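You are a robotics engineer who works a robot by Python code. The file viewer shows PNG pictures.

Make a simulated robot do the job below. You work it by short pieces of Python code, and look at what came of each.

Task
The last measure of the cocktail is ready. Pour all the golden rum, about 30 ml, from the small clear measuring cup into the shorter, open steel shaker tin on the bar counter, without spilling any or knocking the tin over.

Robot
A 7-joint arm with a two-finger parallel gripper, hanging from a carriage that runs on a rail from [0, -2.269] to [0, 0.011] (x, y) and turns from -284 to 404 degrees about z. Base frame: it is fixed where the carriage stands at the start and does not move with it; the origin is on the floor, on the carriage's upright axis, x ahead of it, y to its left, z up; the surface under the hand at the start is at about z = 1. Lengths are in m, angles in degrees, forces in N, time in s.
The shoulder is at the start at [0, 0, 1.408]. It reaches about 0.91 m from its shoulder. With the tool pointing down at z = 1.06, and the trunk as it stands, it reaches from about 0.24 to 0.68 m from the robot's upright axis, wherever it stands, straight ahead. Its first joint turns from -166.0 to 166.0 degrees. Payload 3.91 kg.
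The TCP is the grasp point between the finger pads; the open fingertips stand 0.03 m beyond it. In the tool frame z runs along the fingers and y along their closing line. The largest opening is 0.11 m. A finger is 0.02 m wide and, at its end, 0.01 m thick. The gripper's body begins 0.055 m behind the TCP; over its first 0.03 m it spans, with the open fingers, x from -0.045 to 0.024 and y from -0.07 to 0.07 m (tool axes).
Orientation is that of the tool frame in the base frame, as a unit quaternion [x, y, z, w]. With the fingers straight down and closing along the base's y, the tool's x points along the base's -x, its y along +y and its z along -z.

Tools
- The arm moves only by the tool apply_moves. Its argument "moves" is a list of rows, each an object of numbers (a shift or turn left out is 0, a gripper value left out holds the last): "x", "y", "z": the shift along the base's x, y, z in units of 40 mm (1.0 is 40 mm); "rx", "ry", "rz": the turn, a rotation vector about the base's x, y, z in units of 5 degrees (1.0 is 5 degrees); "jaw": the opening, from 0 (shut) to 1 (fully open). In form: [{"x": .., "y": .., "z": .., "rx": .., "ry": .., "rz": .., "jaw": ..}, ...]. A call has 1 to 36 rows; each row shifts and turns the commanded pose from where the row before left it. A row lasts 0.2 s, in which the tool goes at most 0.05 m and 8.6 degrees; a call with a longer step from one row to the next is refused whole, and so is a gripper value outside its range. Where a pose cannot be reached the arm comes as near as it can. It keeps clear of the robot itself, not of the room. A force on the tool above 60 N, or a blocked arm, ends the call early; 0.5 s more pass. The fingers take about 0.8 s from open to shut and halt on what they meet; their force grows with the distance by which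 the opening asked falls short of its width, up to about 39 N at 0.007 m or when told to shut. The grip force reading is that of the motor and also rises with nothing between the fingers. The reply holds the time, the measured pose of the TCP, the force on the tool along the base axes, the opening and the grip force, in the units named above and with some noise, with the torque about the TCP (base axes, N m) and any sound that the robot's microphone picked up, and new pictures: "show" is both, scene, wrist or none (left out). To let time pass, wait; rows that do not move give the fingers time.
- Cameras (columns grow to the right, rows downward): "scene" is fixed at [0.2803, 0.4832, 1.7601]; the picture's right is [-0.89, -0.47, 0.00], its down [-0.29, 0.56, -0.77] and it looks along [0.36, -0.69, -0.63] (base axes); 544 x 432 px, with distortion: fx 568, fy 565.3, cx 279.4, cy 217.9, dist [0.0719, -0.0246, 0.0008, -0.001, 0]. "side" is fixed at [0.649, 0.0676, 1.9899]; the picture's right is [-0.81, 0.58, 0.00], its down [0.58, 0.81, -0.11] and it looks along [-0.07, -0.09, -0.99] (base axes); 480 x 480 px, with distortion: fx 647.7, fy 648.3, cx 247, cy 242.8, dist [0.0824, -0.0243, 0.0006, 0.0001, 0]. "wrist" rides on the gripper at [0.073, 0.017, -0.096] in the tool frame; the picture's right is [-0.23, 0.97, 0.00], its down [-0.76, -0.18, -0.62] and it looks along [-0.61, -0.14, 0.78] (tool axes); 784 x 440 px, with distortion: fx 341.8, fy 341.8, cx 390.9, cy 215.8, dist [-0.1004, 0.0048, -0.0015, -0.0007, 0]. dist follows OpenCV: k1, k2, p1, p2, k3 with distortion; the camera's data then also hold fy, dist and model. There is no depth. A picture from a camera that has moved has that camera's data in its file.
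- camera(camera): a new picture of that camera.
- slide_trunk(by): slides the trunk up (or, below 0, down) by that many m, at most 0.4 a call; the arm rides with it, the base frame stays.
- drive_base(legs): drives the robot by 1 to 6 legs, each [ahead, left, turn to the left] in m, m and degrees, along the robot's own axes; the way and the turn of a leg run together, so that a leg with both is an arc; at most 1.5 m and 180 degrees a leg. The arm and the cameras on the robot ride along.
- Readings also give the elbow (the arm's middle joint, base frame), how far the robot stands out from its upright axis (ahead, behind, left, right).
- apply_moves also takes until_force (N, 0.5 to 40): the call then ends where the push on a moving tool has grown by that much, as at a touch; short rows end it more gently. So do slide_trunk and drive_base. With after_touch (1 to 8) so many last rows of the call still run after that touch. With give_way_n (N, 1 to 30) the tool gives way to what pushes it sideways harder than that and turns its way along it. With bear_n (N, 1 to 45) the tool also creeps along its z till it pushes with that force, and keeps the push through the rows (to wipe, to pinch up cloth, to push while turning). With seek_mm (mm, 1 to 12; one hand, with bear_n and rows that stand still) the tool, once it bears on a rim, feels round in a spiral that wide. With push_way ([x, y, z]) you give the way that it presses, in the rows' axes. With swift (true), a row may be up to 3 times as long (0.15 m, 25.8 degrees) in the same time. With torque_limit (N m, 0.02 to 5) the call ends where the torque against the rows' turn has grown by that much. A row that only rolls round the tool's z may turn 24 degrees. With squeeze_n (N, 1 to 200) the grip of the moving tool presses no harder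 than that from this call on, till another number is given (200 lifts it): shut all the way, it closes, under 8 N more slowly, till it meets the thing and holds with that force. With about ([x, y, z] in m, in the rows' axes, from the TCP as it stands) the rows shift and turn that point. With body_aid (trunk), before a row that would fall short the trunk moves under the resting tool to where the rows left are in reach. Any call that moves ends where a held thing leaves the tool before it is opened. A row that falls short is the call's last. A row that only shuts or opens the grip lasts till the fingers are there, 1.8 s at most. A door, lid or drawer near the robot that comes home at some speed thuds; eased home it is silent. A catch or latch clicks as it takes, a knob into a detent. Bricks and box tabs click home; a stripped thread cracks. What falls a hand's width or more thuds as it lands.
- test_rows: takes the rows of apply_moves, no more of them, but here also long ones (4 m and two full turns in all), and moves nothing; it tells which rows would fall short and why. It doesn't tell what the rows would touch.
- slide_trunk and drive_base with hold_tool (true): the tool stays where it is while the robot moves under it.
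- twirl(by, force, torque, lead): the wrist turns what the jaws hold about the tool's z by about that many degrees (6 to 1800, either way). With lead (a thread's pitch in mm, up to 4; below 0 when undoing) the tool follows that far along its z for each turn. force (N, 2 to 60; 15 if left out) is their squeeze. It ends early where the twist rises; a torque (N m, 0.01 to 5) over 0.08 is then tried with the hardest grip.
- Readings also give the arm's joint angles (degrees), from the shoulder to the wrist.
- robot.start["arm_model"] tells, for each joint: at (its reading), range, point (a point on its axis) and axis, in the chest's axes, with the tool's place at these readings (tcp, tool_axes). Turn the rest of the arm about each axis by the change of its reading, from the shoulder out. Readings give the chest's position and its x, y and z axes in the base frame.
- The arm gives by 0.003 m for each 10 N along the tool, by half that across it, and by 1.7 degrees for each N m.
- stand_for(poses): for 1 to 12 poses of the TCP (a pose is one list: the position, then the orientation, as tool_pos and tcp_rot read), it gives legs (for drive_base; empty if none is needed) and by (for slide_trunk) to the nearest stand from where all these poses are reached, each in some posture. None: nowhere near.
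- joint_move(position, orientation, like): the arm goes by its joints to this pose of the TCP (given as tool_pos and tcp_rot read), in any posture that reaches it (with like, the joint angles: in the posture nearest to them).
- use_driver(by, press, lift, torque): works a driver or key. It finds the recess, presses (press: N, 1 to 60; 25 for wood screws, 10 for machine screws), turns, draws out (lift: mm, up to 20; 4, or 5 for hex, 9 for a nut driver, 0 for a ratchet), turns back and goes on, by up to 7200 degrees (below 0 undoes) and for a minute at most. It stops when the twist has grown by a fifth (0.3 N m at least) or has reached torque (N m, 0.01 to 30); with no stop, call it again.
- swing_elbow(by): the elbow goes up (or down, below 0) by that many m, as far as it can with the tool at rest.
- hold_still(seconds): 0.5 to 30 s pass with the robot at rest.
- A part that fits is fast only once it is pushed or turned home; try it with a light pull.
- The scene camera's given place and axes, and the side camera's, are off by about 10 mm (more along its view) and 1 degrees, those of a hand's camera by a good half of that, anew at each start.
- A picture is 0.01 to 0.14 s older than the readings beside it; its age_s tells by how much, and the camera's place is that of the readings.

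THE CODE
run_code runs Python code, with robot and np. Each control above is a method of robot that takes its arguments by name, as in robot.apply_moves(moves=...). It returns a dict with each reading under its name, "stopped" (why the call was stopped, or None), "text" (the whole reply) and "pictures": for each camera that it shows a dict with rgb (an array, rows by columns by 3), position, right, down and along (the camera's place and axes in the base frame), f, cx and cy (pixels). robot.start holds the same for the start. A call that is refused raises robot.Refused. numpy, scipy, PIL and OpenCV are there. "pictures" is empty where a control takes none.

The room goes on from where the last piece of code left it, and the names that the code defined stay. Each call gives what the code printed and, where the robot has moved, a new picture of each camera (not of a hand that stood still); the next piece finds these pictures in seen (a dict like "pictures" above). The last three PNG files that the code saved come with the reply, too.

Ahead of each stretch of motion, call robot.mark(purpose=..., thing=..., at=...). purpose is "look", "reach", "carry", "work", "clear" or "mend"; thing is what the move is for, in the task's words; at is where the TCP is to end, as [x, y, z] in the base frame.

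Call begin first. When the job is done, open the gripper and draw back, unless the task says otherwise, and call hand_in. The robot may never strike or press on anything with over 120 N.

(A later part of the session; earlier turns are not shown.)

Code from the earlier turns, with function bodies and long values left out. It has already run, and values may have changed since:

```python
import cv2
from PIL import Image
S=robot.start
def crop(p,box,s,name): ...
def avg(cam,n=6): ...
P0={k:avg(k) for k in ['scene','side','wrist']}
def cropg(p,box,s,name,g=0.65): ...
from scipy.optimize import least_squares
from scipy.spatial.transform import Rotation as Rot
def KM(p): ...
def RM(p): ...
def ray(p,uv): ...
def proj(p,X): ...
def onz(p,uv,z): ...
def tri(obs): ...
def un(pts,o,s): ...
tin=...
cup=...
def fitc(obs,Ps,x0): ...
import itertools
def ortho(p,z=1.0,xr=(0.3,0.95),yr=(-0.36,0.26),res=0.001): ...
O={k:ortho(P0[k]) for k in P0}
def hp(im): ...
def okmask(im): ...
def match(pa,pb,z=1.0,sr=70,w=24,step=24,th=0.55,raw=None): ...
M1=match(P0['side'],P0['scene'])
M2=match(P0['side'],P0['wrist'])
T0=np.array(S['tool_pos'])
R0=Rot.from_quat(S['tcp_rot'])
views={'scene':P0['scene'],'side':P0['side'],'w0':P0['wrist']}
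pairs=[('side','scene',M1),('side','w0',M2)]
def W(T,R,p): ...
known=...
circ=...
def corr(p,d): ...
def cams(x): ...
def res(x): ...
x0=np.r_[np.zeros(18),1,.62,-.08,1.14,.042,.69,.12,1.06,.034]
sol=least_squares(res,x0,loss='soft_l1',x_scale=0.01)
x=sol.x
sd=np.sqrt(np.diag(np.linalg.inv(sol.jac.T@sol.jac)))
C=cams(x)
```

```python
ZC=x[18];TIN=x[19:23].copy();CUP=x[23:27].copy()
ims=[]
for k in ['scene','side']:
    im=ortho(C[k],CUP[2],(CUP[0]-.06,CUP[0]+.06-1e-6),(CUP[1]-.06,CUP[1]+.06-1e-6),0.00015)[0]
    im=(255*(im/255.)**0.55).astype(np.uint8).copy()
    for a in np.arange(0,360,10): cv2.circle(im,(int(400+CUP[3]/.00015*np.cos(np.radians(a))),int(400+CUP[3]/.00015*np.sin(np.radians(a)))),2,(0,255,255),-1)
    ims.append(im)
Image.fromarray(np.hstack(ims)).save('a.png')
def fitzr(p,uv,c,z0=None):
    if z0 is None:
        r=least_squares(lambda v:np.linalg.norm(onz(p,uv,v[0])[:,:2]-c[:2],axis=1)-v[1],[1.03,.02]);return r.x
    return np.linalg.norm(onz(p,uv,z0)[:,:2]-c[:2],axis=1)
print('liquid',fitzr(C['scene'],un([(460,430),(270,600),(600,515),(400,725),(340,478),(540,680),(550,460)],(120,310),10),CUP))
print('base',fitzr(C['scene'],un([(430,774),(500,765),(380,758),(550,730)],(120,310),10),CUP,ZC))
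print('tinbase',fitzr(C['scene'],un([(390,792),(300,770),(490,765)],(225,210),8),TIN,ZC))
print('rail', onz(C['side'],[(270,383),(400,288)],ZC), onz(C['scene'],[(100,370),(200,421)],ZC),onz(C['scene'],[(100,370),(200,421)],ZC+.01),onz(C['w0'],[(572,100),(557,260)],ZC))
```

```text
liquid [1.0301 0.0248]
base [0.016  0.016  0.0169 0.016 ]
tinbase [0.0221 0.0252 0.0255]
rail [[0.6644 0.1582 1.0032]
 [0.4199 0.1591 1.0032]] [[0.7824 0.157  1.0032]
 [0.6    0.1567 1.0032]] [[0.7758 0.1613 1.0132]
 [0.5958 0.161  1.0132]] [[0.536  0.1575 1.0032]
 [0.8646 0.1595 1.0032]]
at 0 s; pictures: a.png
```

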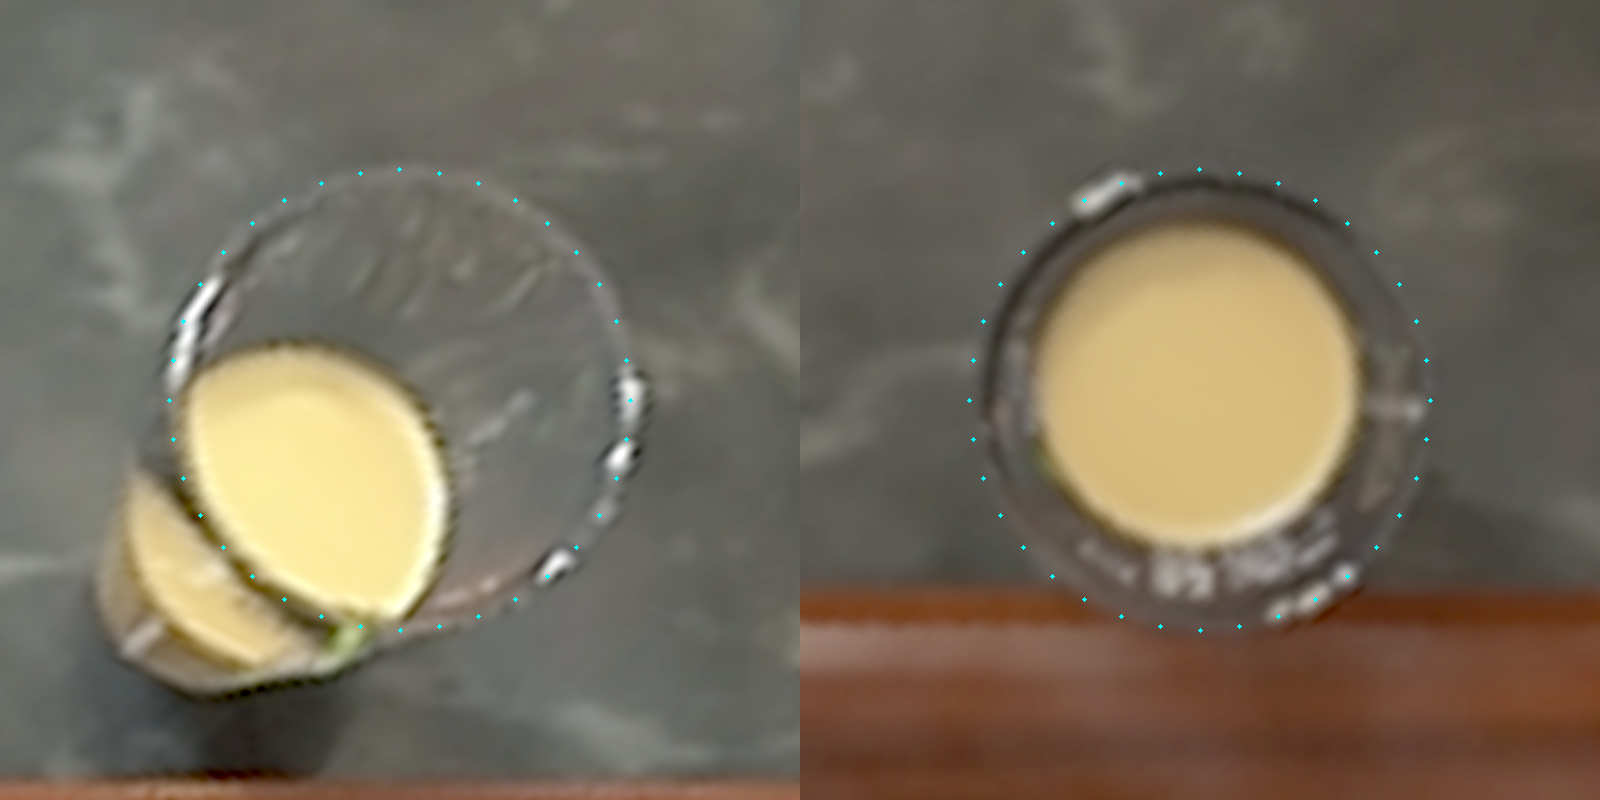

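```python
from scipy.spatial.transform import Slerp
from scipy.interpolate import PchipInterpolator, CubicSpline
PIT=42.
def Rcup(psi,tilt): return Rot.from_euler('z',psi,degrees=True)*Rot.from_euler('y',tilt,degrees=True)
Rg=Rot.from_euler('y',-(90-PIT),degrees=True)*Rot.from_quat([0,1,0,0])   # tool in cup frame
def Rtool(psi,tilt=0): return Rcup(psi,tilt)*Rg
RIMT=np.array([-0.003,0,0.005])   # rim centre in the tool frame
def from_rim(c,psi,tilt=0):
    R=Rtool(psi,tilt); return np.array(c)-R.apply(RIMT),R
def from_lip(l,psi,tilt): return from_rim(np.array(l)-Rcup(psi,tilt).apply([CUP[3],0,0]),psi,tilt)
def rows(start,poses,jaw=None):
    out=[];p0,r0=start
    for p,r in poses:
        d=(p-p0)/.04;w=(r*r0.inv()).as_rotvec(degrees=True)/5
        row=dict(zip(['x','y','z','rx','ry','rz'],map(float,np.r_[d,w])))
        if jaw is not None: row['jaw']=jaw
        out.append(row);p0,r0=p,r
    return out
print(Rtool(0).as_matrix())
for psg,psp in [(-40,-95),(-30,-100),(-50,-90)]:
    G=from_rim(CUP[:3],psg);pre=(G[0]-G[1].apply([0,0,.075]),G[1])
    L=lambda h:[TIN[0],TIN[1]+.005,TIN[2]+h]
    ps=[pre,G,from_rim(CUP[:3]+[-.01,-.02,.10],psg-8),from_rim([.635,0.02,1.22],(psg+psp)/2-5,5),from_lip(L(.045),psp,42),from_lip(L(.025),psp,65),from_lip(L(.018),psp,85),from_lip(L(.018),psp,110)]
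    r=robot.test_rows(moves=rows((T0,R0),ps));print(psg,psp,r['text'] if isinstance(r,dict) else r)
```

```text
[[-0.6691  0.      0.7431]
 [ 0.      1.      0.    ]
 [-0.7431  0.     -0.6691]]
-40 -95 every row is in reach
-30 -100 every row is in reach
-50 -90 every row is in reach
at 0 s; pictures: scene, wrist, side
```

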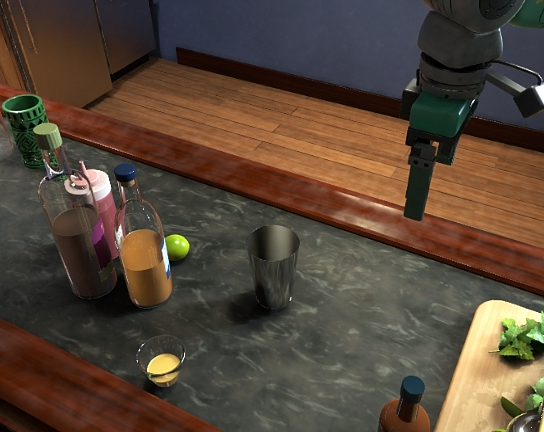

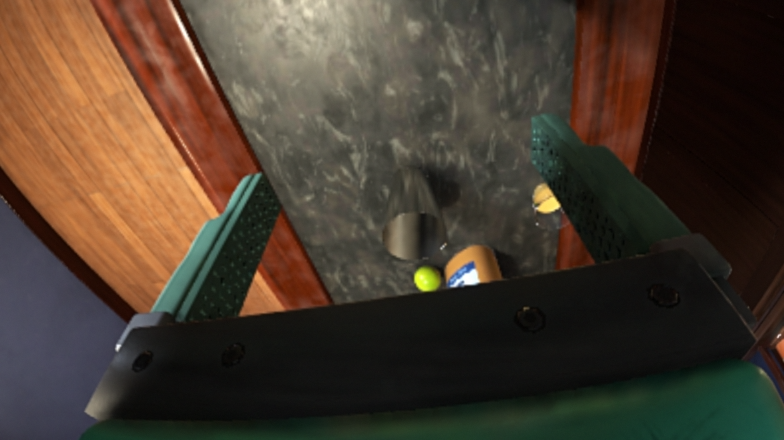

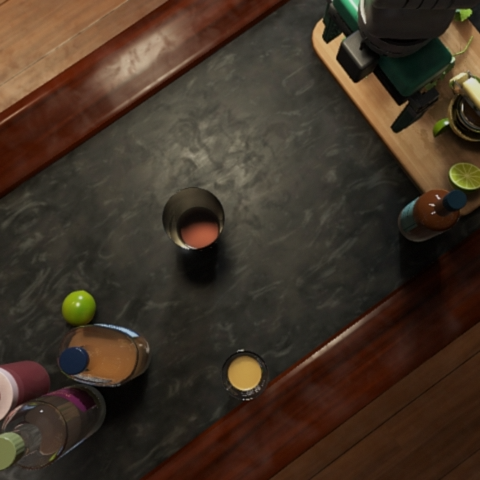

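```python
AM=S['arm_model'];CH=np.array(S['chest position'])
def fk(q):
    R=np.eye(3);t=np.zeros(3);pts=[]
    for i in range(7):
        p=np.array(AM['point'][i]);a=np.array(AM['axis'][i]);pts.append(R@p+t+CH)
        Ri=Rot.from_rotvec(a*np.radians(q[i]-AM['at'][i])).as_matrix()
        t=R@(p-Ri@p)+t;R=R@Ri
    return R@np.array(AM['tcp'])+t+CH,Rot.from_matrix(R@np.array(AM['tool_axes']).T),np.array(pts)
def ik(p,r,q0):
    def f(q):
        a,b,_=fk(q);return np.r_[(a-p)*1000,(b*r.inv()).as_rotvec(degrees=True)*3,(q-q0)*.03]
    lo,hi=np.array(AM['range']).T
    return least_squares(f,np.clip(q0,lo+.01,hi-.01),bounds=(lo,hi)).x
def ease(n,a=.25):
    t=(np.arange(1000)+.5)/1000;v=np.minimum(1,np.minimum(t,1-t)/a);v=.5-.5*np.cos(np.pi*v)
    s=np.r_[0,np.cumsum(v)];s/=s[-1];return np.interp(np.arange(1,n+1)/n,np.linspace(0,1,1001),s)
def bez(cp,s):
    u=np.linspace(0,1,400)[:,None];cp=np.array(cp)
    c=(1-u)**3*cp[0]+3*(1-u)**2*u*cp[1]+3*(1-u)*u**2*cp[2]+u**3*cp[3]
    l=np.r_[0,np.cumsum(np.linalg.norm(np.diff(c,axis=0),axis=1))];l/=l[-1]
    return np.array([np.interp(s,l,c[:,i]) for i in range(3)]).T
def segd(p,a,b):
    t=np.clip((p-a)@(b-a)/((b-a)@(b-a)),0,1);return np.linalg.norm(a+t*(b-a)-p)
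PSG=-45
G=from_rim(CUP[:3],PSG);zt=G[1].apply([0,0,1]);PRE=(G[0]-zt*.06,G[1])
s=ease(16)
pp=bez([T0,T0+[.06,.10,-.04],PRE[0]-zt*.10,PRE[0]],s)
sl=Slerp([0,1],Rot.concatenate([R0,G[1]]))
path1=[(p,sl(min(1,u))) for p,u in zip(pp,np.r_[ease(14),1,1])]
q=np.array(S['joint angles'],float)
for p,r in path1:
    q=ik(p,r,q);_,_,J=fk(q);cam=p+r.apply([.073,.017,-.096]);b=np.array([.339,.093,1.195])
    print(p,q.round(0),'bottle',round(segd(b,J[3],J[5]),3),round(np.linalg.norm(cam-b),3),'tin',round(np.linalg.norm(p-TIN[:3]),3),'camz',round(cam[2],3))
rw1=rows((T0,R0),path1)
print(max(np.linalg.norm([r['x'],r['y'],r['z']]) for r in rw1)*40,max(np.linalg.norm([r['rx'],r['ry'],r['rz']]) for r in rw1)*5)
```

```text
[ 0.3935 -0.0665  1.3691] [  68.   99.  -69.  117.  -72.  104. -127.] bottle 0.414 0.305 tin 0.324 camz 1.465
[ 0.3994 -0.0569  1.3649] [  66.  100.  -70.  117.  -74.  103. -124.] bottle 0.405 0.294 tin 0.318 camz 1.458
[ 0.4124 -0.0367  1.3547] [  63.  100.  -72.  119.  -78.  100. -118.] bottle 0.387 0.268 tin 0.304 camz 1.443
[ 0.4309 -0.01    1.3388] [  59.  101.  -75.  119.  -84.   97. -109.] bottle 0.36 0.235 tin 0.287 camz 1.42
[0.4507 0.0168 1.3205] [  54.  101.  -79.  119.  -90.   95. -101.] bottle 0.333 0.203 tin 0.271 camz 1.394
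[0.4708 0.0425 1.3009] [ 48. 101. -83. 117. -97.  94. -93.] bottle 0.306 0.176 tin 0.257 camz 1.366
[0.4914 0.0669 1.2802] [  42.  101.  -88.  115. -103.   94.  -86.] bottle 0.281 0.159 tin 0.248 camz 1.337
[0.5123 0.0901 1.2584] [  36.  100.  -92.  111. -109.   95.  -79.] bottle 0.257 0.154 tin 0.242 camz 1.306
[0.5338 0.1117 1.2356] [  29.   98.  -97.  106. -115.   95.  -73.] bottle 0.236 0.164 tin 0.24 camz 1.274
[0.5558 0.1315 1.2116] [  23.   96. -101.  100. -120.   96.  -68.] bottle 0.216 0.186 tin 0.242 camz 1.241
[0.5786 0.1485 1.1863] [  17.   93. -104.   93. -125.   96.  -64.] bottle 0.197 0.216 tin 0.247 camz 1.207
[0.6021 0.1615 1.1595] [  12.   90. -107.   84. -128.   95.  -61.] bottle 0.179 0.249 tin 0.254 camz 1.173
[0.6253 0.167  1.1323] [   8.   87. -109.   75. -131.   93.  -62.] bottle 0.164 0.278 tin 0.258 camz 1.143
[0.6416 0.1633 1.1125] [   6.   85. -110.   69. -132.   89.  -63.] bottle 0.153 0.293 tin 0.256 camz 1.122
[0.6484 0.1584 1.104 ] [   6.   85. -110.   67. -132.   88.  -64.] bottle 0.148 0.298 tin 0.253 camz 1.114
[0.6494 0.1575 1.1027] [   6.   85. -110.   67. -132.   88.  -64.] bottle 0.148 0.299 tin 0.252 camz 1.113
38.06295535704749 6.177983317071711
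at 0 s; pictures: none, as the robot has not moved
```

```python
robot.mark(purpose='reach',thing='small clear measuring cup',at=[float(v) for v in G[0]])
r=robot.apply_moves(moves=rw1);print(r['text']);CMD=path1[-1];print(CMD[0],CMD[1].as_quat())
r1=r
P1={k:avg(k,4) for k in ['scene','side','wrist']}
```

```text
time_s: 3.5
tool_pos: [0.6498, 0.1571, 1.1029]
tcp_rot: [0.349, 0.844, -0.157, 0.376]
wrist_force: [-0.2, -0.7, -0.5]
moment: [0.01, -0.01, -0.02]
opening: 0.1099
finger_force: 0.1
joint angles: [4.2, 87.6, -115.7, 66.4, -127.4, 84.8, -61.6]
elbow: [0.3566, 0.0063, 1.3763]
joints allow a turn about the tool's z of: [250.0, -110.0]
trunk travel left (down, up): [-0.41, 0.17]
robot x, y, heading: [-0.0003, -0.0036, -0.3]
stands out: [0.716, 0.094, 0.321, 0.112]
chest position: [-0.0, -0.0001, 1.4081]
chest axes: [[1.0, 0.0, 0.0], [0.0, 1.0, 0.0], [0.0, 0.0, 1.0]]
[0.6494 0.1575 1.1027] [ 0.3496  0.844  -0.1557  0.3758]
at 4 s; pictures: scene, wrist, side
```

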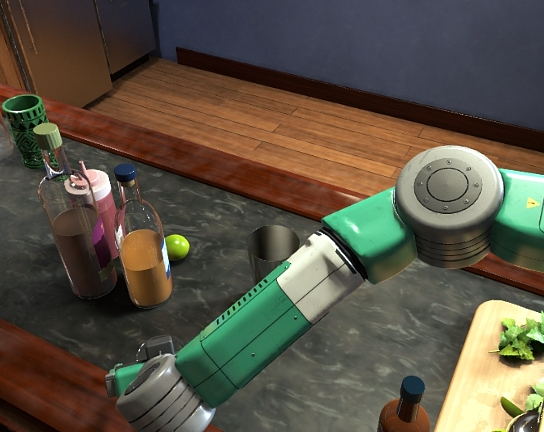

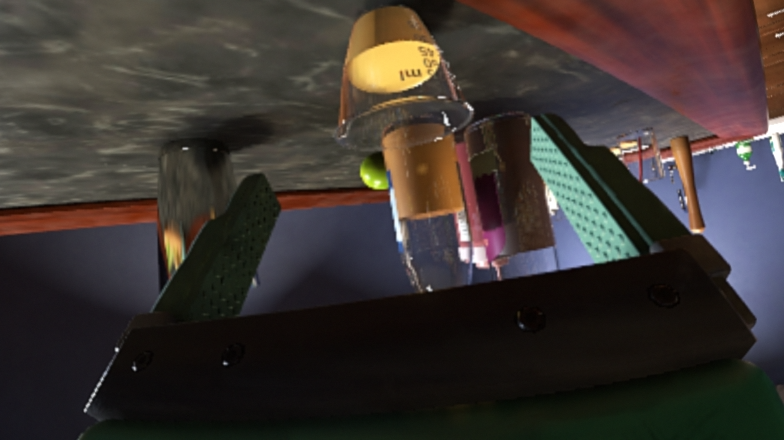

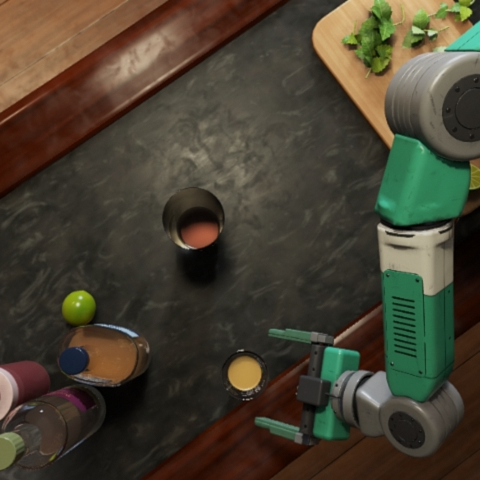

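```python
views['w1']=P1['wrist'];C=cams(x)
T1=np.array(r1['tool_pos']);R1=Rot.from_quat(r1['tcp_rot'])
def circle(c,r,R=None,n=36):
    a=np.linspace(0,2*np.pi,n,endpoint=False);p=np.c_[r*np.cos(a),r*np.sin(a),0*a]
    return np.array(c)+(p if R is None else R.apply(p))
def over(rgb,cam,box,s,pts,name,g=.7):
    a=(255*(rgb/255.)**g).astype(np.uint8);im=Image.fromarray(a).crop(box);im=np.array(im.resize((int(im.width*s),int(im.height*s)),Image.BICUBIC))
    for u in proj(cam,pts): cv2.circle(im,tuple(int(v) for v in (u+.5-box[:2])*s),2,(0,255,255),-1)
    Image.fromarray(im).save(name)
over(P1['wrist']['rgb'],C['w1'],(320,0,490,170),6,np.vstack([circle(CUP[:3],CUP[3]),circle([*CUP[:2],ZC],.017)]),'a.png')
tips=lambda T,R,o=.055:np.array([W(T,R,[a,b,.03]) for a in(-.01,.01) for b in(-o,o)])
over(P1['side']['rgb'],C['side'],(210,315,340,450),7,np.vstack([circle(CUP[:3],CUP[3]),tips(T1,R1)]),'b.png')
over(P1['wrist']['rgb'],C['w1'],(130,120,300,320),5,np.vstack([circle(TIN[:3],TIN[3]),circle([*TIN[:2],ZC],.03)]),'c.png',.55)
```

```text
at 4 s; pictures: a.png, b.png, c.png
```

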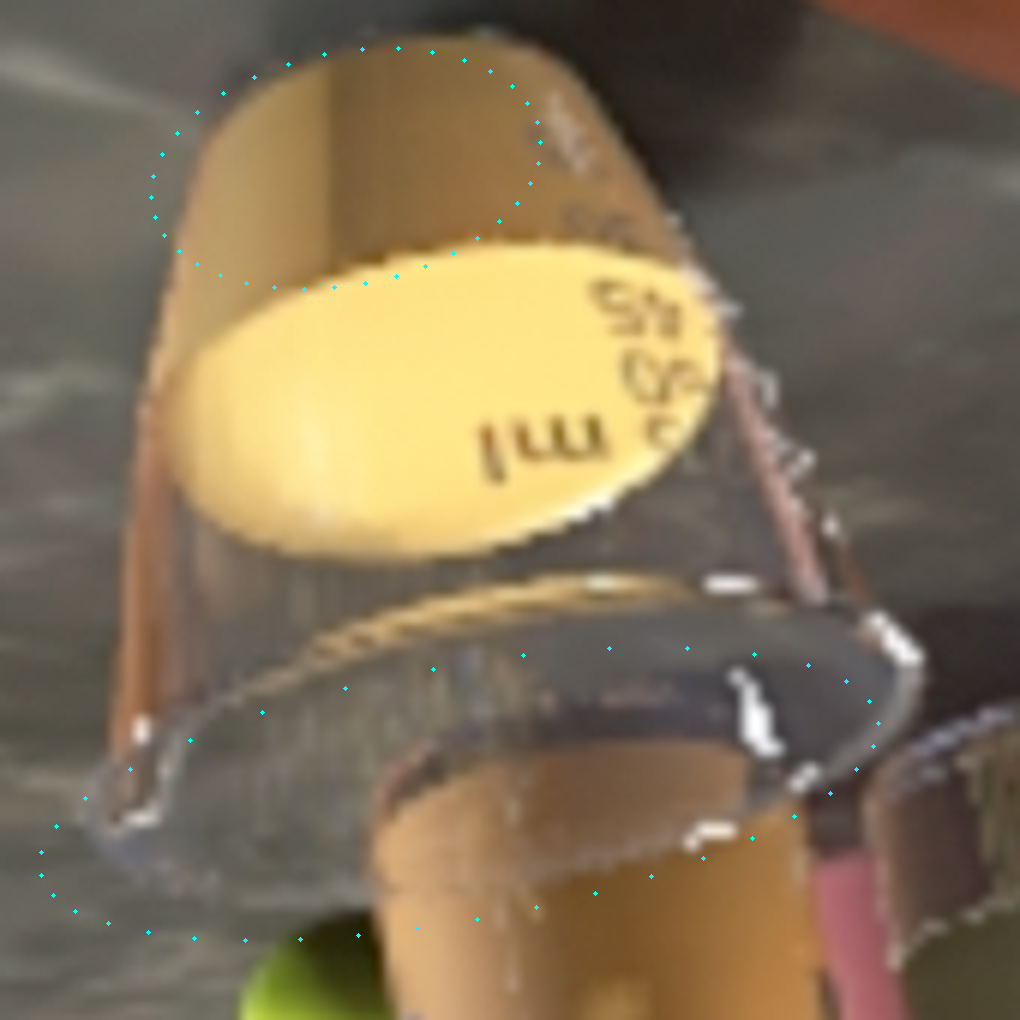

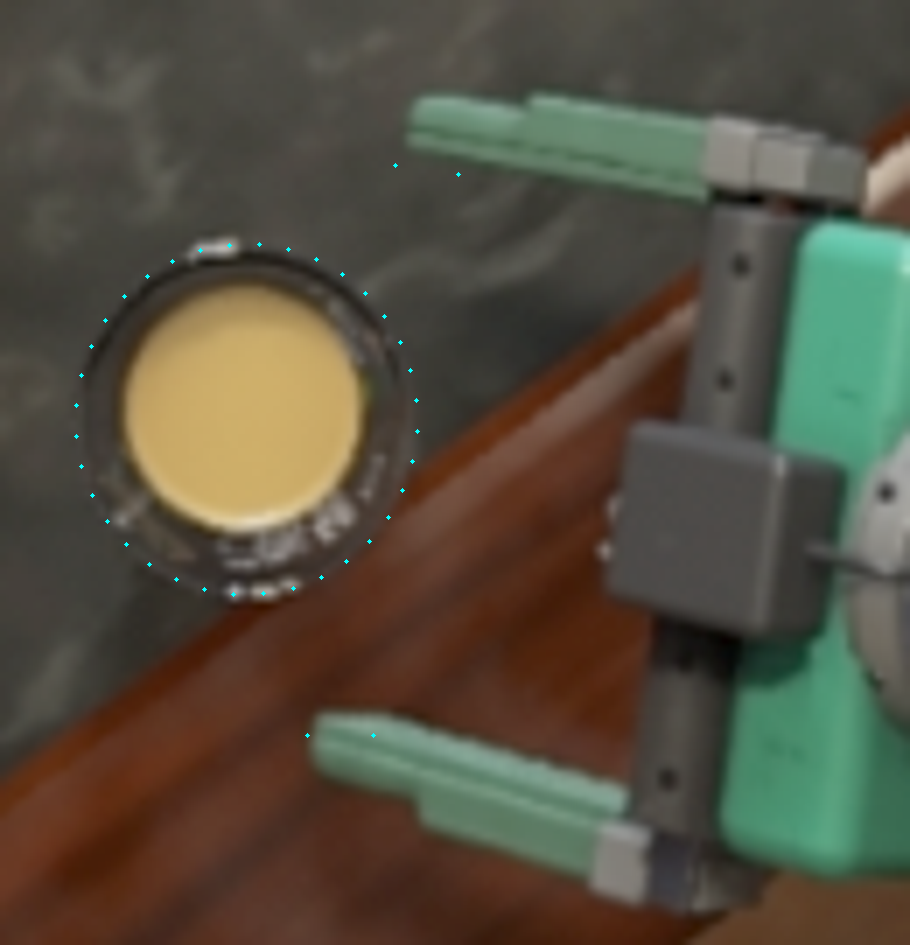

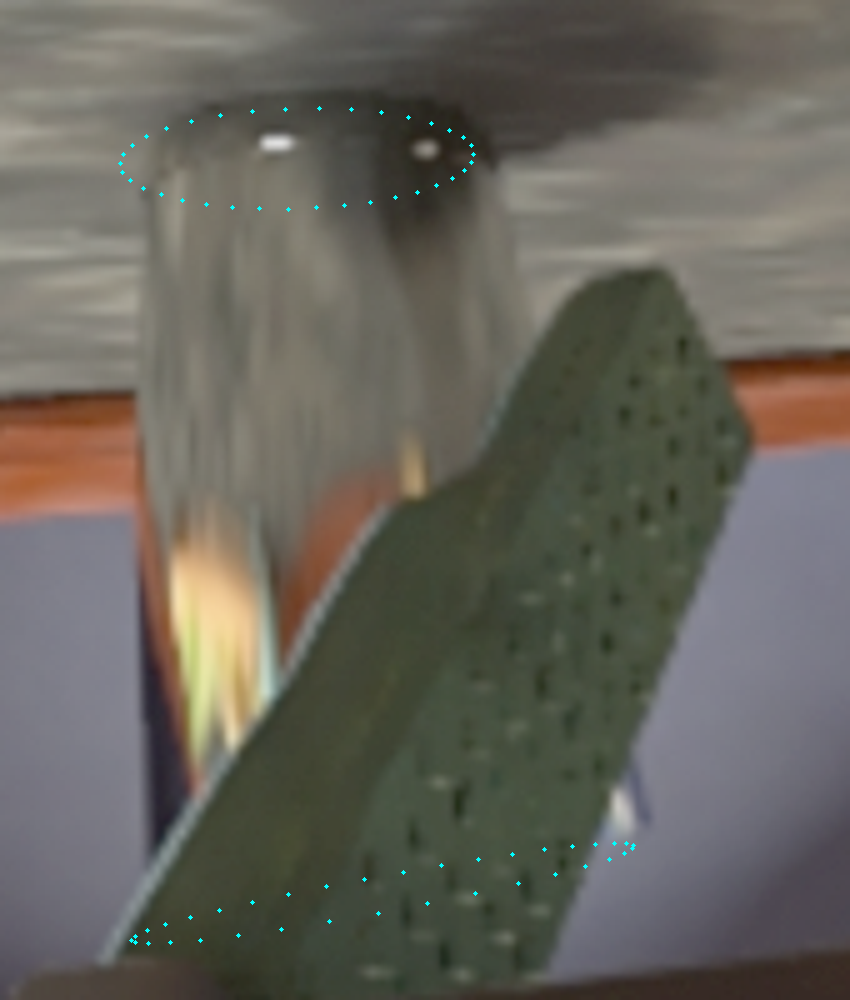

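```python
known+=[('side',W(T1,R1,[-.01,-.055,.03]),un([(405,147)],(210,315),7)[0],.5),('side',W(T1,R1,[-.01,.055,.03]),un([(315,713)],(210,315),7)[0],.5)]
circ['cup']['w1']=un([(88,815),(925,680),(600,590),(400,625),(230,700),(500,880),(710,838),(180,895),(800,603)],(320,0),6)
M3=match(C['side'],C['w1'],ZC,sr=12,th=.5,step=16)
pairs=pairs[:2]+[('side','w1',M3)]
sol=least_squares(res,x,loss='soft_l1',x_scale=0.01);x=sol.x
sd=np.sqrt(np.diag(np.linalg.inv(sol.jac.T@sol.jac)))
print(x[:18].reshape(3,6),x[18:],sd[18:],np.sqrt(np.mean(sol.fun**2)))
C=cams(x);ZC=x[18];TIN=x[19:23].copy();CUP=x[23:27].copy()
for k,X,uv,s in known: print(k,proj(C[k],X)[0]-uv)
over(P1['wrist']['rgb'],C['w1'],(320,0,490,170),6,np.vstack([circle(CUP[:3],CUP[3]),circle([*CUP[:2],ZC],.017)]),'a.png')
over(P1['wrist']['rgb'],C['w1'],(130,120,300,320),5,np.vstack([circle(TIN[:3],TIN[3]),circle([*TIN[:2],ZC],.03)]),'c.png',.55)
```

```text
47 39
[[-0.0128  0.0069  0.0107  0.0188  0.0102 -0.0021]
 [ 0.0022 -0.0058 -0.0133 -0.0108 -0.0015 -0.0026]
 [-0.0015  0.001   0.0033  0.0035  0.0031  0.0011]] [ 0.9983  0.6203 -0.0919  1.1338  0.0424  0.6892  0.1231  1.0576  0.0351] [0.0005 0.0005 0.0006 0.0008 0.0003 0.0006 0.0007 0.0005 0.0002] 1.0950348453274832
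w0 [ 1.4281 -0.1123]
w0 [0.5744 1.1788]
w0 [-1.6365 -0.5072]
w0 [-2.0079 -1.6877]
scene [ 0.2574 -0.7238]
scene [-0.1748 -0.3079]
scene [0.3418 0.8594]
side [0.0056 1.5326]
side [-1.2537 -1.1363]
side [0.2403 0.6457]
side [0.7901 0.4842]
at 4 s; pictures: a.png, c.png
```

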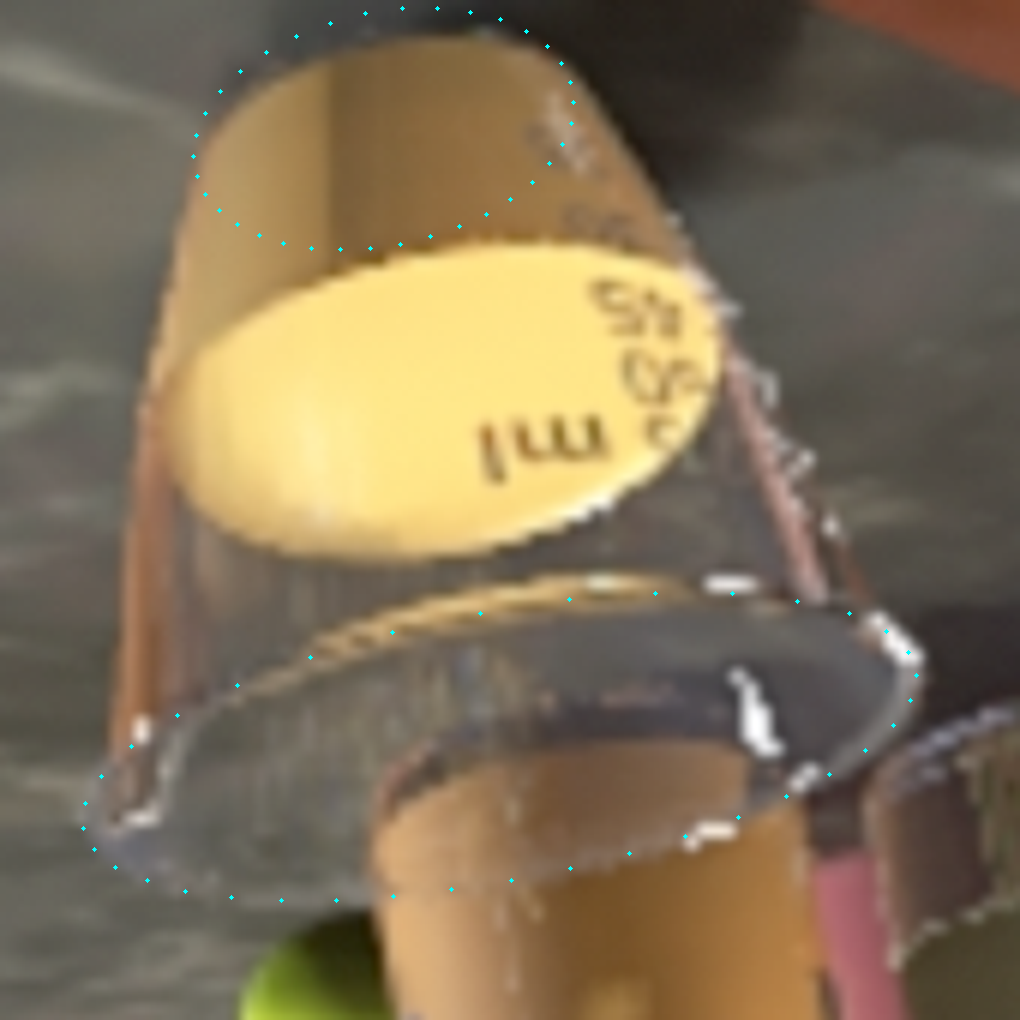

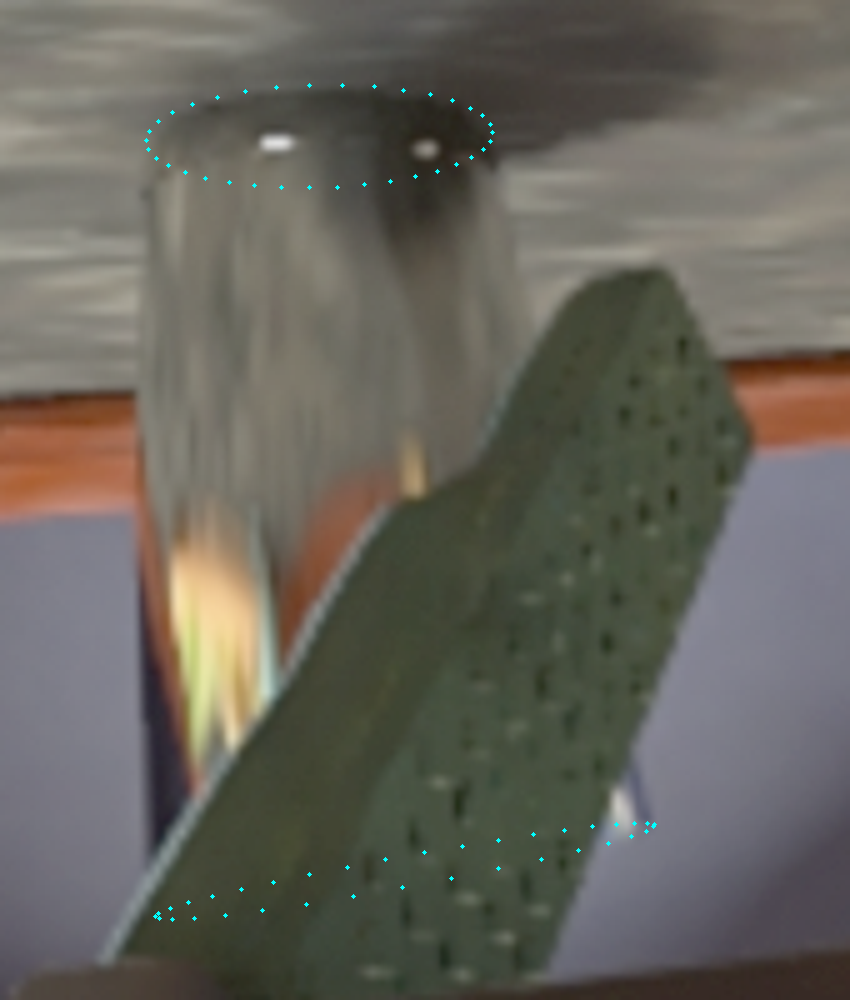

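```python
RIMT=np.array([-0.004,0,0.003])
G=from_rim(CUP[:3]+[-.0004,-.0003,.0003],PSG);print(G[0])
robot.mark(purpose='reach',thing='small clear measuring cup',at=[float(v) for v in G[0]])
path=[(CMD[0]+(G[0]-CMD[0])*u,G[1]) for u in ease(6,.4)]
r=robot.apply_moves(moves=rows(CMD,path)+[{'jaw':0}],squeeze_n=16);print(r['text']);CMD=path[-1];r2=r
P2={k:avg(k,3) for k in ['side','wrist']}
```

```text
[0.6853 0.1263 1.0569]
time_s: 7.7
tool_pos: [0.6848, 0.1271, 1.055]
tcp_rot: [0.349, 0.844, -0.157, 0.376]
wrist_force: [-0.6, 0.2, 0.1]
moment: [-0.02, 0.01, 0.02]
opening: 0.0672
finger_force: 14.1
joint angles: [2.0, 82.1, -117.8, 52.8, -128.8, 76.2, -66.5]
elbow: [0.3516, 0.0219, 1.3412]
joints allow a turn about the tool's z of: [250.0, -110.0]
trunk travel left (down, up): [-0.41, 0.17]
robot x, y, heading: [-0.0003, -0.0036, -0.3]
stands out: [0.737, 0.094, 0.294, 0.112]
chest position: [-0.0, -0.0001, 1.4081]
chest axes: [[1.0, 0.0, 0.0], [0.0, 1.0, 0.0], [0.0, 0.0, 1.0]]
at 8 s; pictures: scene, wrist, side
```

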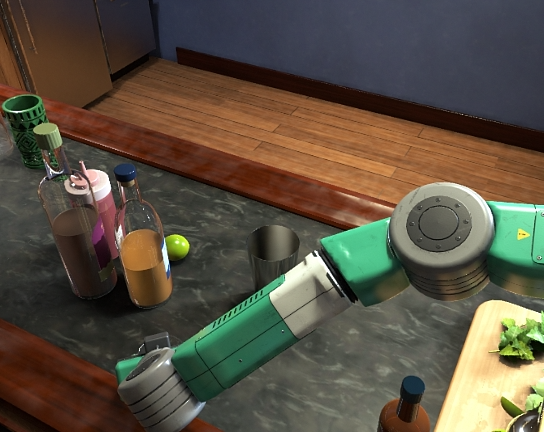

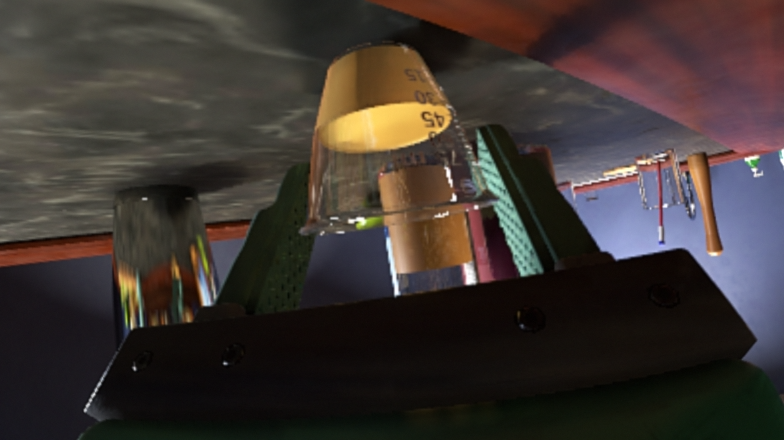

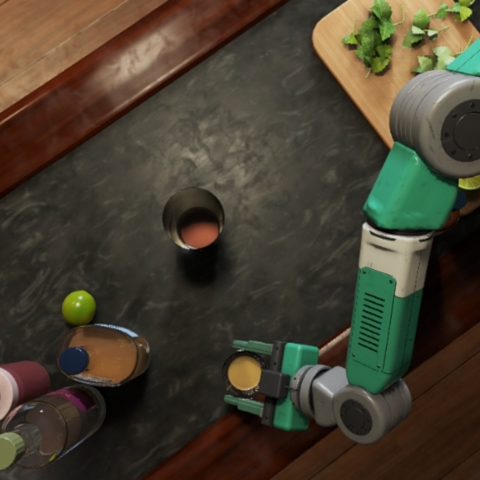

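```python
views['w2']=P2['wrist'];C=cams(x)
T2=np.array(r2['tool_pos']);R2=Rot.from_quat(r2['tcp_rot'])
print(R2.inv().apply(CUP[:3]-T2))
over(P2['wrist']['rgb'],C['w2'],(270,25,530,265),4,np.vstack([circle(CUP[:3],CUP[3]),circle([*CUP[:2],ZC],.017),tips(T2,R2,.0336)]),'a.png')
RIMT=R2.inv().apply(CUP[:3]-T2);RIMT[1]=0
HC=CUP[2]-ZC
def cup_pts(T,R):
    Rc=R*Rg.inv();c=T+R.apply(RIMT)
    return np.vstack([circle(c-Rc.apply([0,0,h]),CUP[3]-(CUP[3]-.019)*h/HC,Rc,48) for h in np.linspace(0,HC,25)])
def box(xs,ys,zs,n=8): return np.array(list(itertools.product(np.linspace(*xs,n),np.linspace(*ys,n),np.linspace(*zs,n))))
HAND=np.vstack([box((-.011,.011),(.033,.048),(-.055,.03)),box((-.011,.011),(-.048,-.033),(-.055,.03)),box((-.047,.03),(-.075,.075),(-.12,-.055),12),box((-.045,.045),(-.045,.045),(-.2,-.12)),box((-.06,.06),(-.06,.06),(-.26,-.17)),box((.05,.105),(-.01,.045),(-.13,-.075))])
TINP=np.vstack([circle([*TIN[:2],TIN[2]-h],TIN[3]-h*.08,None,90) for h in np.linspace(0,.1,15)])
from scipy.spatial import cKDTree
TT=cKDTree(TINP)
def clear(T,R): return TT.query(cup_pts(T,R))[0].min(),TT.query(T+R.apply(HAND))[0].min()
PSP=-95
dP=Rcup(PSP,0).apply([1,0,0])
hl=PchipInterpolator([35,50,65,80,95,112],[.041,.029,.019,.014,.012,.012])
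ul=PchipInterpolator([35,50,80,112],[-.008,-.006,-.005,-.002])
def pourpose(t): return from_lip(TIN[:3]+dP*float(ul(t))+[0,0,float(hl(t))],PSP,t)
# carry
E=pourpose(35);cE=E[0]+E[1].apply(RIMT);c0=CMD[0]+CMD[1].apply(RIMT)
s=ease(20,.3)
cc=bez([c0,c0+[0,0,.11],cE+[.02,.10,.015],cE],s)
def ss(u): u=np.clip(u,0,1);return u*u*(3-2*u)
path2=[from_rim(c,PSG+(PSP-PSG)*ss((u-.08)/.92),35*np.clip((u-.55)/.45,0,1)**1.6) for c,u in zip(cc,s)]
q=np.array(r2['joint angles'],float)
for p,rr in path2+[pourpose(t) for t in (45,50,55,65,75,85,95,105,110)]:
    q=ik(p,rr,q);print(p,q.round(0),np.round(clear(p,rr),3),round(np.linalg.norm(fk(q)[0]-p),4))
rw2=rows(CMD,path2)
print(max(np.linalg.norm([r['x'],r['y'],r['z']]) for r in rw2)*40,max(np.linalg.norm([r['rx'],r['ry'],r['rz']]) for r in rw2)*5)
print(robot.test_rows(moves=rows(CMD,path2+[pourpose(t) for t in (45,50,55,65,75,85,95,105,112)]))['text'])
```

```text
[-0.0059  0.0003  0.0027]
[0.6853 0.1263 1.0574] [   2.   82. -118.   54. -129.   76.  -66.] [0.153 0.13 ] 0.0
[0.6853 0.1263 1.0603] [   3.   83. -118.   54. -129.   76.  -66.] [0.153 0.13 ] 0.0
[0.6852 0.126  1.0675] [   3.   83. -117.   55. -129.   77.  -66.] [0.152 0.129] 0.0
[0.6846 0.1251 1.0796] [   4.   85. -117.   57. -128.   78.  -66.] [0.15 0.13] 0.0
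[0.6832 0.1226 1.0958] [   5.   86. -117.   59. -127.   80.  -66.] [0.146 0.128] 0.0
[0.6807 0.1179 1.1139] [   6.   88. -116.   61. -126.   82.  -66.] [0.139 0.122] 0.0
[0.6771 0.1107 1.1313] [   6.   89. -115.   61. -124.   85.  -65.] [0.13  0.113] 0.0
[0.6724 0.1011 1.1472] [   7.   91. -114.   61. -123.   89.  -63.] [0.12  0.102] 0.0
[0.667  0.0891 1.161 ] [   7.   91. -113.   60. -121.   93.  -61.] [0.109 0.092] 0.0
[0.6611 0.0751 1.1724] [   7.   92. -112.   59. -119.   96.  -59.] [0.097 0.083] 0.0
[0.655  0.0595 1.1813] [   8.   92. -111.   58. -117.   99.  -57.] [0.083 0.075] 0.0
[0.6489 0.0428 1.1881] [  10.   93. -109.   57. -114.  102.  -56.] [0.069 0.069] 0.0
[0.643  0.0253 1.193 ] [  13.   93. -107.   57. -111.  103.  -54.] [0.055 0.062] 0.0
[0.6376 0.0072 1.196 ] [  17.   93. -104.   58. -108.  103.  -52.] [0.042 0.054] 0.0
[ 0.6327 -0.0109  1.1974] [  21.   93. -100.   60. -105.  101.  -51.] [0.03  0.047] 0.0
[ 0.6288 -0.0268  1.1976] [  26.   92.  -97.   63. -103.   99.  -50.] [0.02  0.041] 0.0
[ 0.6261 -0.0387  1.1971] [  29.   91.  -95.   65. -101.   98.  -51.] [0.014 0.037] 0.0
[ 0.6247 -0.0457  1.1965] [ 32.  91. -93.  66. -99.  96. -52.] [0.011 0.035] 0.0
[ 0.6241 -0.0486  1.1963] [ 33.  90. -93.  66. -99.  96. -52.] [0.01  0.034] 0.0
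[ 0.624  -0.049   1.1962] [ 33.  90. -93.  66. -99.  96. -52.] [0.01  0.034] 0.0
[ 0.6235 -0.0548  1.1938] [ 37.  88. -88.  67. -95.  92. -55.] [0.011 0.03 ] 0.0
[ 0.6232 -0.0577  1.1926] [ 39.  86. -86.  67. -93.  91. -57.] [0.011 0.028] 0.0
[ 0.623  -0.0606  1.1912] [ 40.  85. -84.  66. -91.  90. -59.] [0.011 0.026] 0.0
[ 0.6224 -0.0669  1.1889] [ 43.  81. -80.  65. -87.  88. -64.] [0.012 0.023] 0.0
[ 0.6218 -0.0737  1.188 ] [ 45.  78. -76.  63. -82.  87. -69.] [0.015 0.022] 0.0
[ 0.6212 -0.0811  1.1875] [ 46.  75. -72.  59. -77.  87. -75.] [0.02  0.023] 0.0
[ 0.6205 -0.089   1.1869] [ 46.  72. -68.  54. -71.  88. -80.] [0.025 0.025] 0.0
[ 0.6198 -0.0972  1.1861] [ 45.  69. -64.  48. -66.  91. -86.] [0.028 0.027] 0.0
[ 0.6194 -0.1012  1.1853] [ 44.  68. -62.  44. -63.  92. -89.] [0.028 0.028] 0.0
19.21722253352557 7.3234846592652385
every row is in reach
at 8 s; pictures: scene, wrist, side, a.png
```

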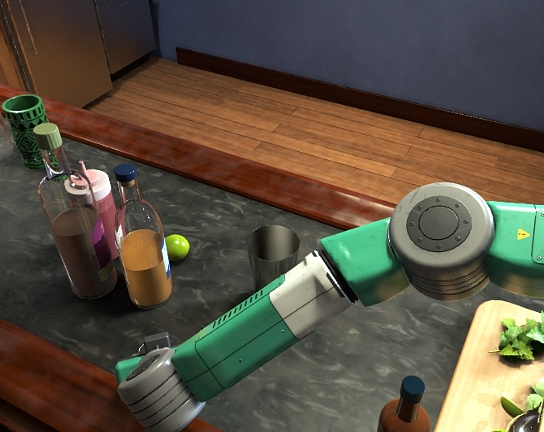

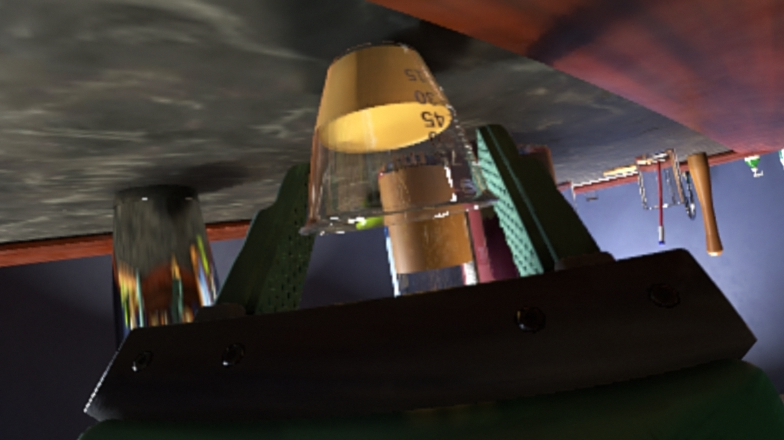

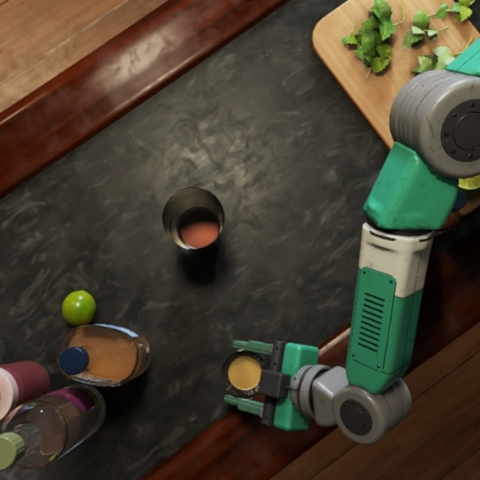

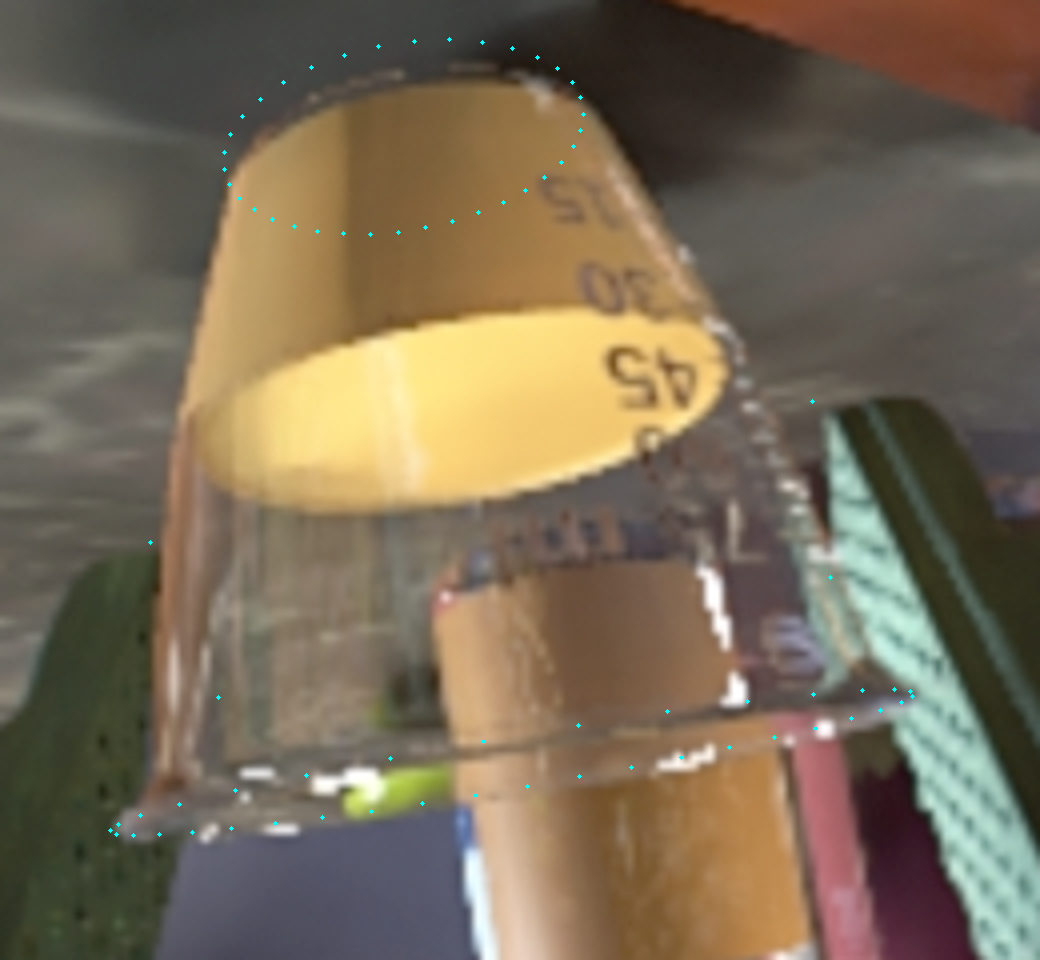

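```python
hl=PchipInterpolator([35,50,65,80,95,112],[.047,.030,.019,.014,.012,.012])
E=pourpose(35);cE=E[0]+E[1].apply(RIMT)
s=ease(21,.3)
cc=bez([c0,c0+[0,0,.11],cE+[.02,.10,.015],cE],s)
path2=[from_rim(c,PSG+(PSP-PSG)*ss((u-.08)/.92),35*np.clip((u-.5)/.5,0,1)**1.6) for c,u in zip(cc,s)]
robot.mark(purpose='carry',thing='measuring cup of golden rum to the steel shaker tin',at=[float(v) for v in E[0]])
r=robot.apply_moves(moves=rows(CMD,path2));print(r['text']);CMD=path2[-1];r3=r;print(CMD[0],CMD[1].as_quat())
P3={k:avg(k,3) for k in ['scene','side','wrist']}
views['w3']=P3['wrist'];C=cams(x)
T3=np.array(r3['tool_pos']);R3=Rot.from_quat(r3['tcp_rot'])
def cupvis(T,R):
    Rc=R*Rg.inv();c=T+R.apply(RIMT);return np.vstack([circle(c,CUP[3],Rc),circle(c-Rc.apply([0,0,HC]),.017,Rc)])
over(P3['wrist']['rgb'],C['w3'],(250,0,550,280),3.5,np.vstack([cupvis(T3,R3),circle(TIN[:3],TIN[3],None,72)]),'a.png')
```

```text
time_s: 12.4
tool_pos: [0.6254, -0.0498, 1.2031]
tcp_rot: [0.733, 0.671, -0.084, 0.077]
wrist_force: [0.1, -1.0, -1.0]
moment: [0.0, -0.02, 0.01]
opening: 0.0672
finger_force: 14.4
joint angles: [32.4, 90.3, -91.7, 65.4, -99.3, 96.7, -52.4]
elbow: [0.3211, -0.1583, 1.4105]
joints allow a turn about the tool's z of: [230.0, -120.0]
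trunk travel left (down, up): [-0.41, 0.17]
robot x, y, heading: [-0.0003, -0.0036, -0.3]
stands out: [0.685, 0.098, 0.098, 0.229]
chest position: [0.0012, 0.0009, 1.4084]
chest axes: [[1.0, 0.0, 0.0], [0.0, 1.0, 0.0], [0.0, 0.0, 1.0]]
[ 0.624  -0.049   1.2022] [ 0.7325  0.6712 -0.0835  0.0765]
at 13 s; pictures: scene, wrist, side, a.png
```

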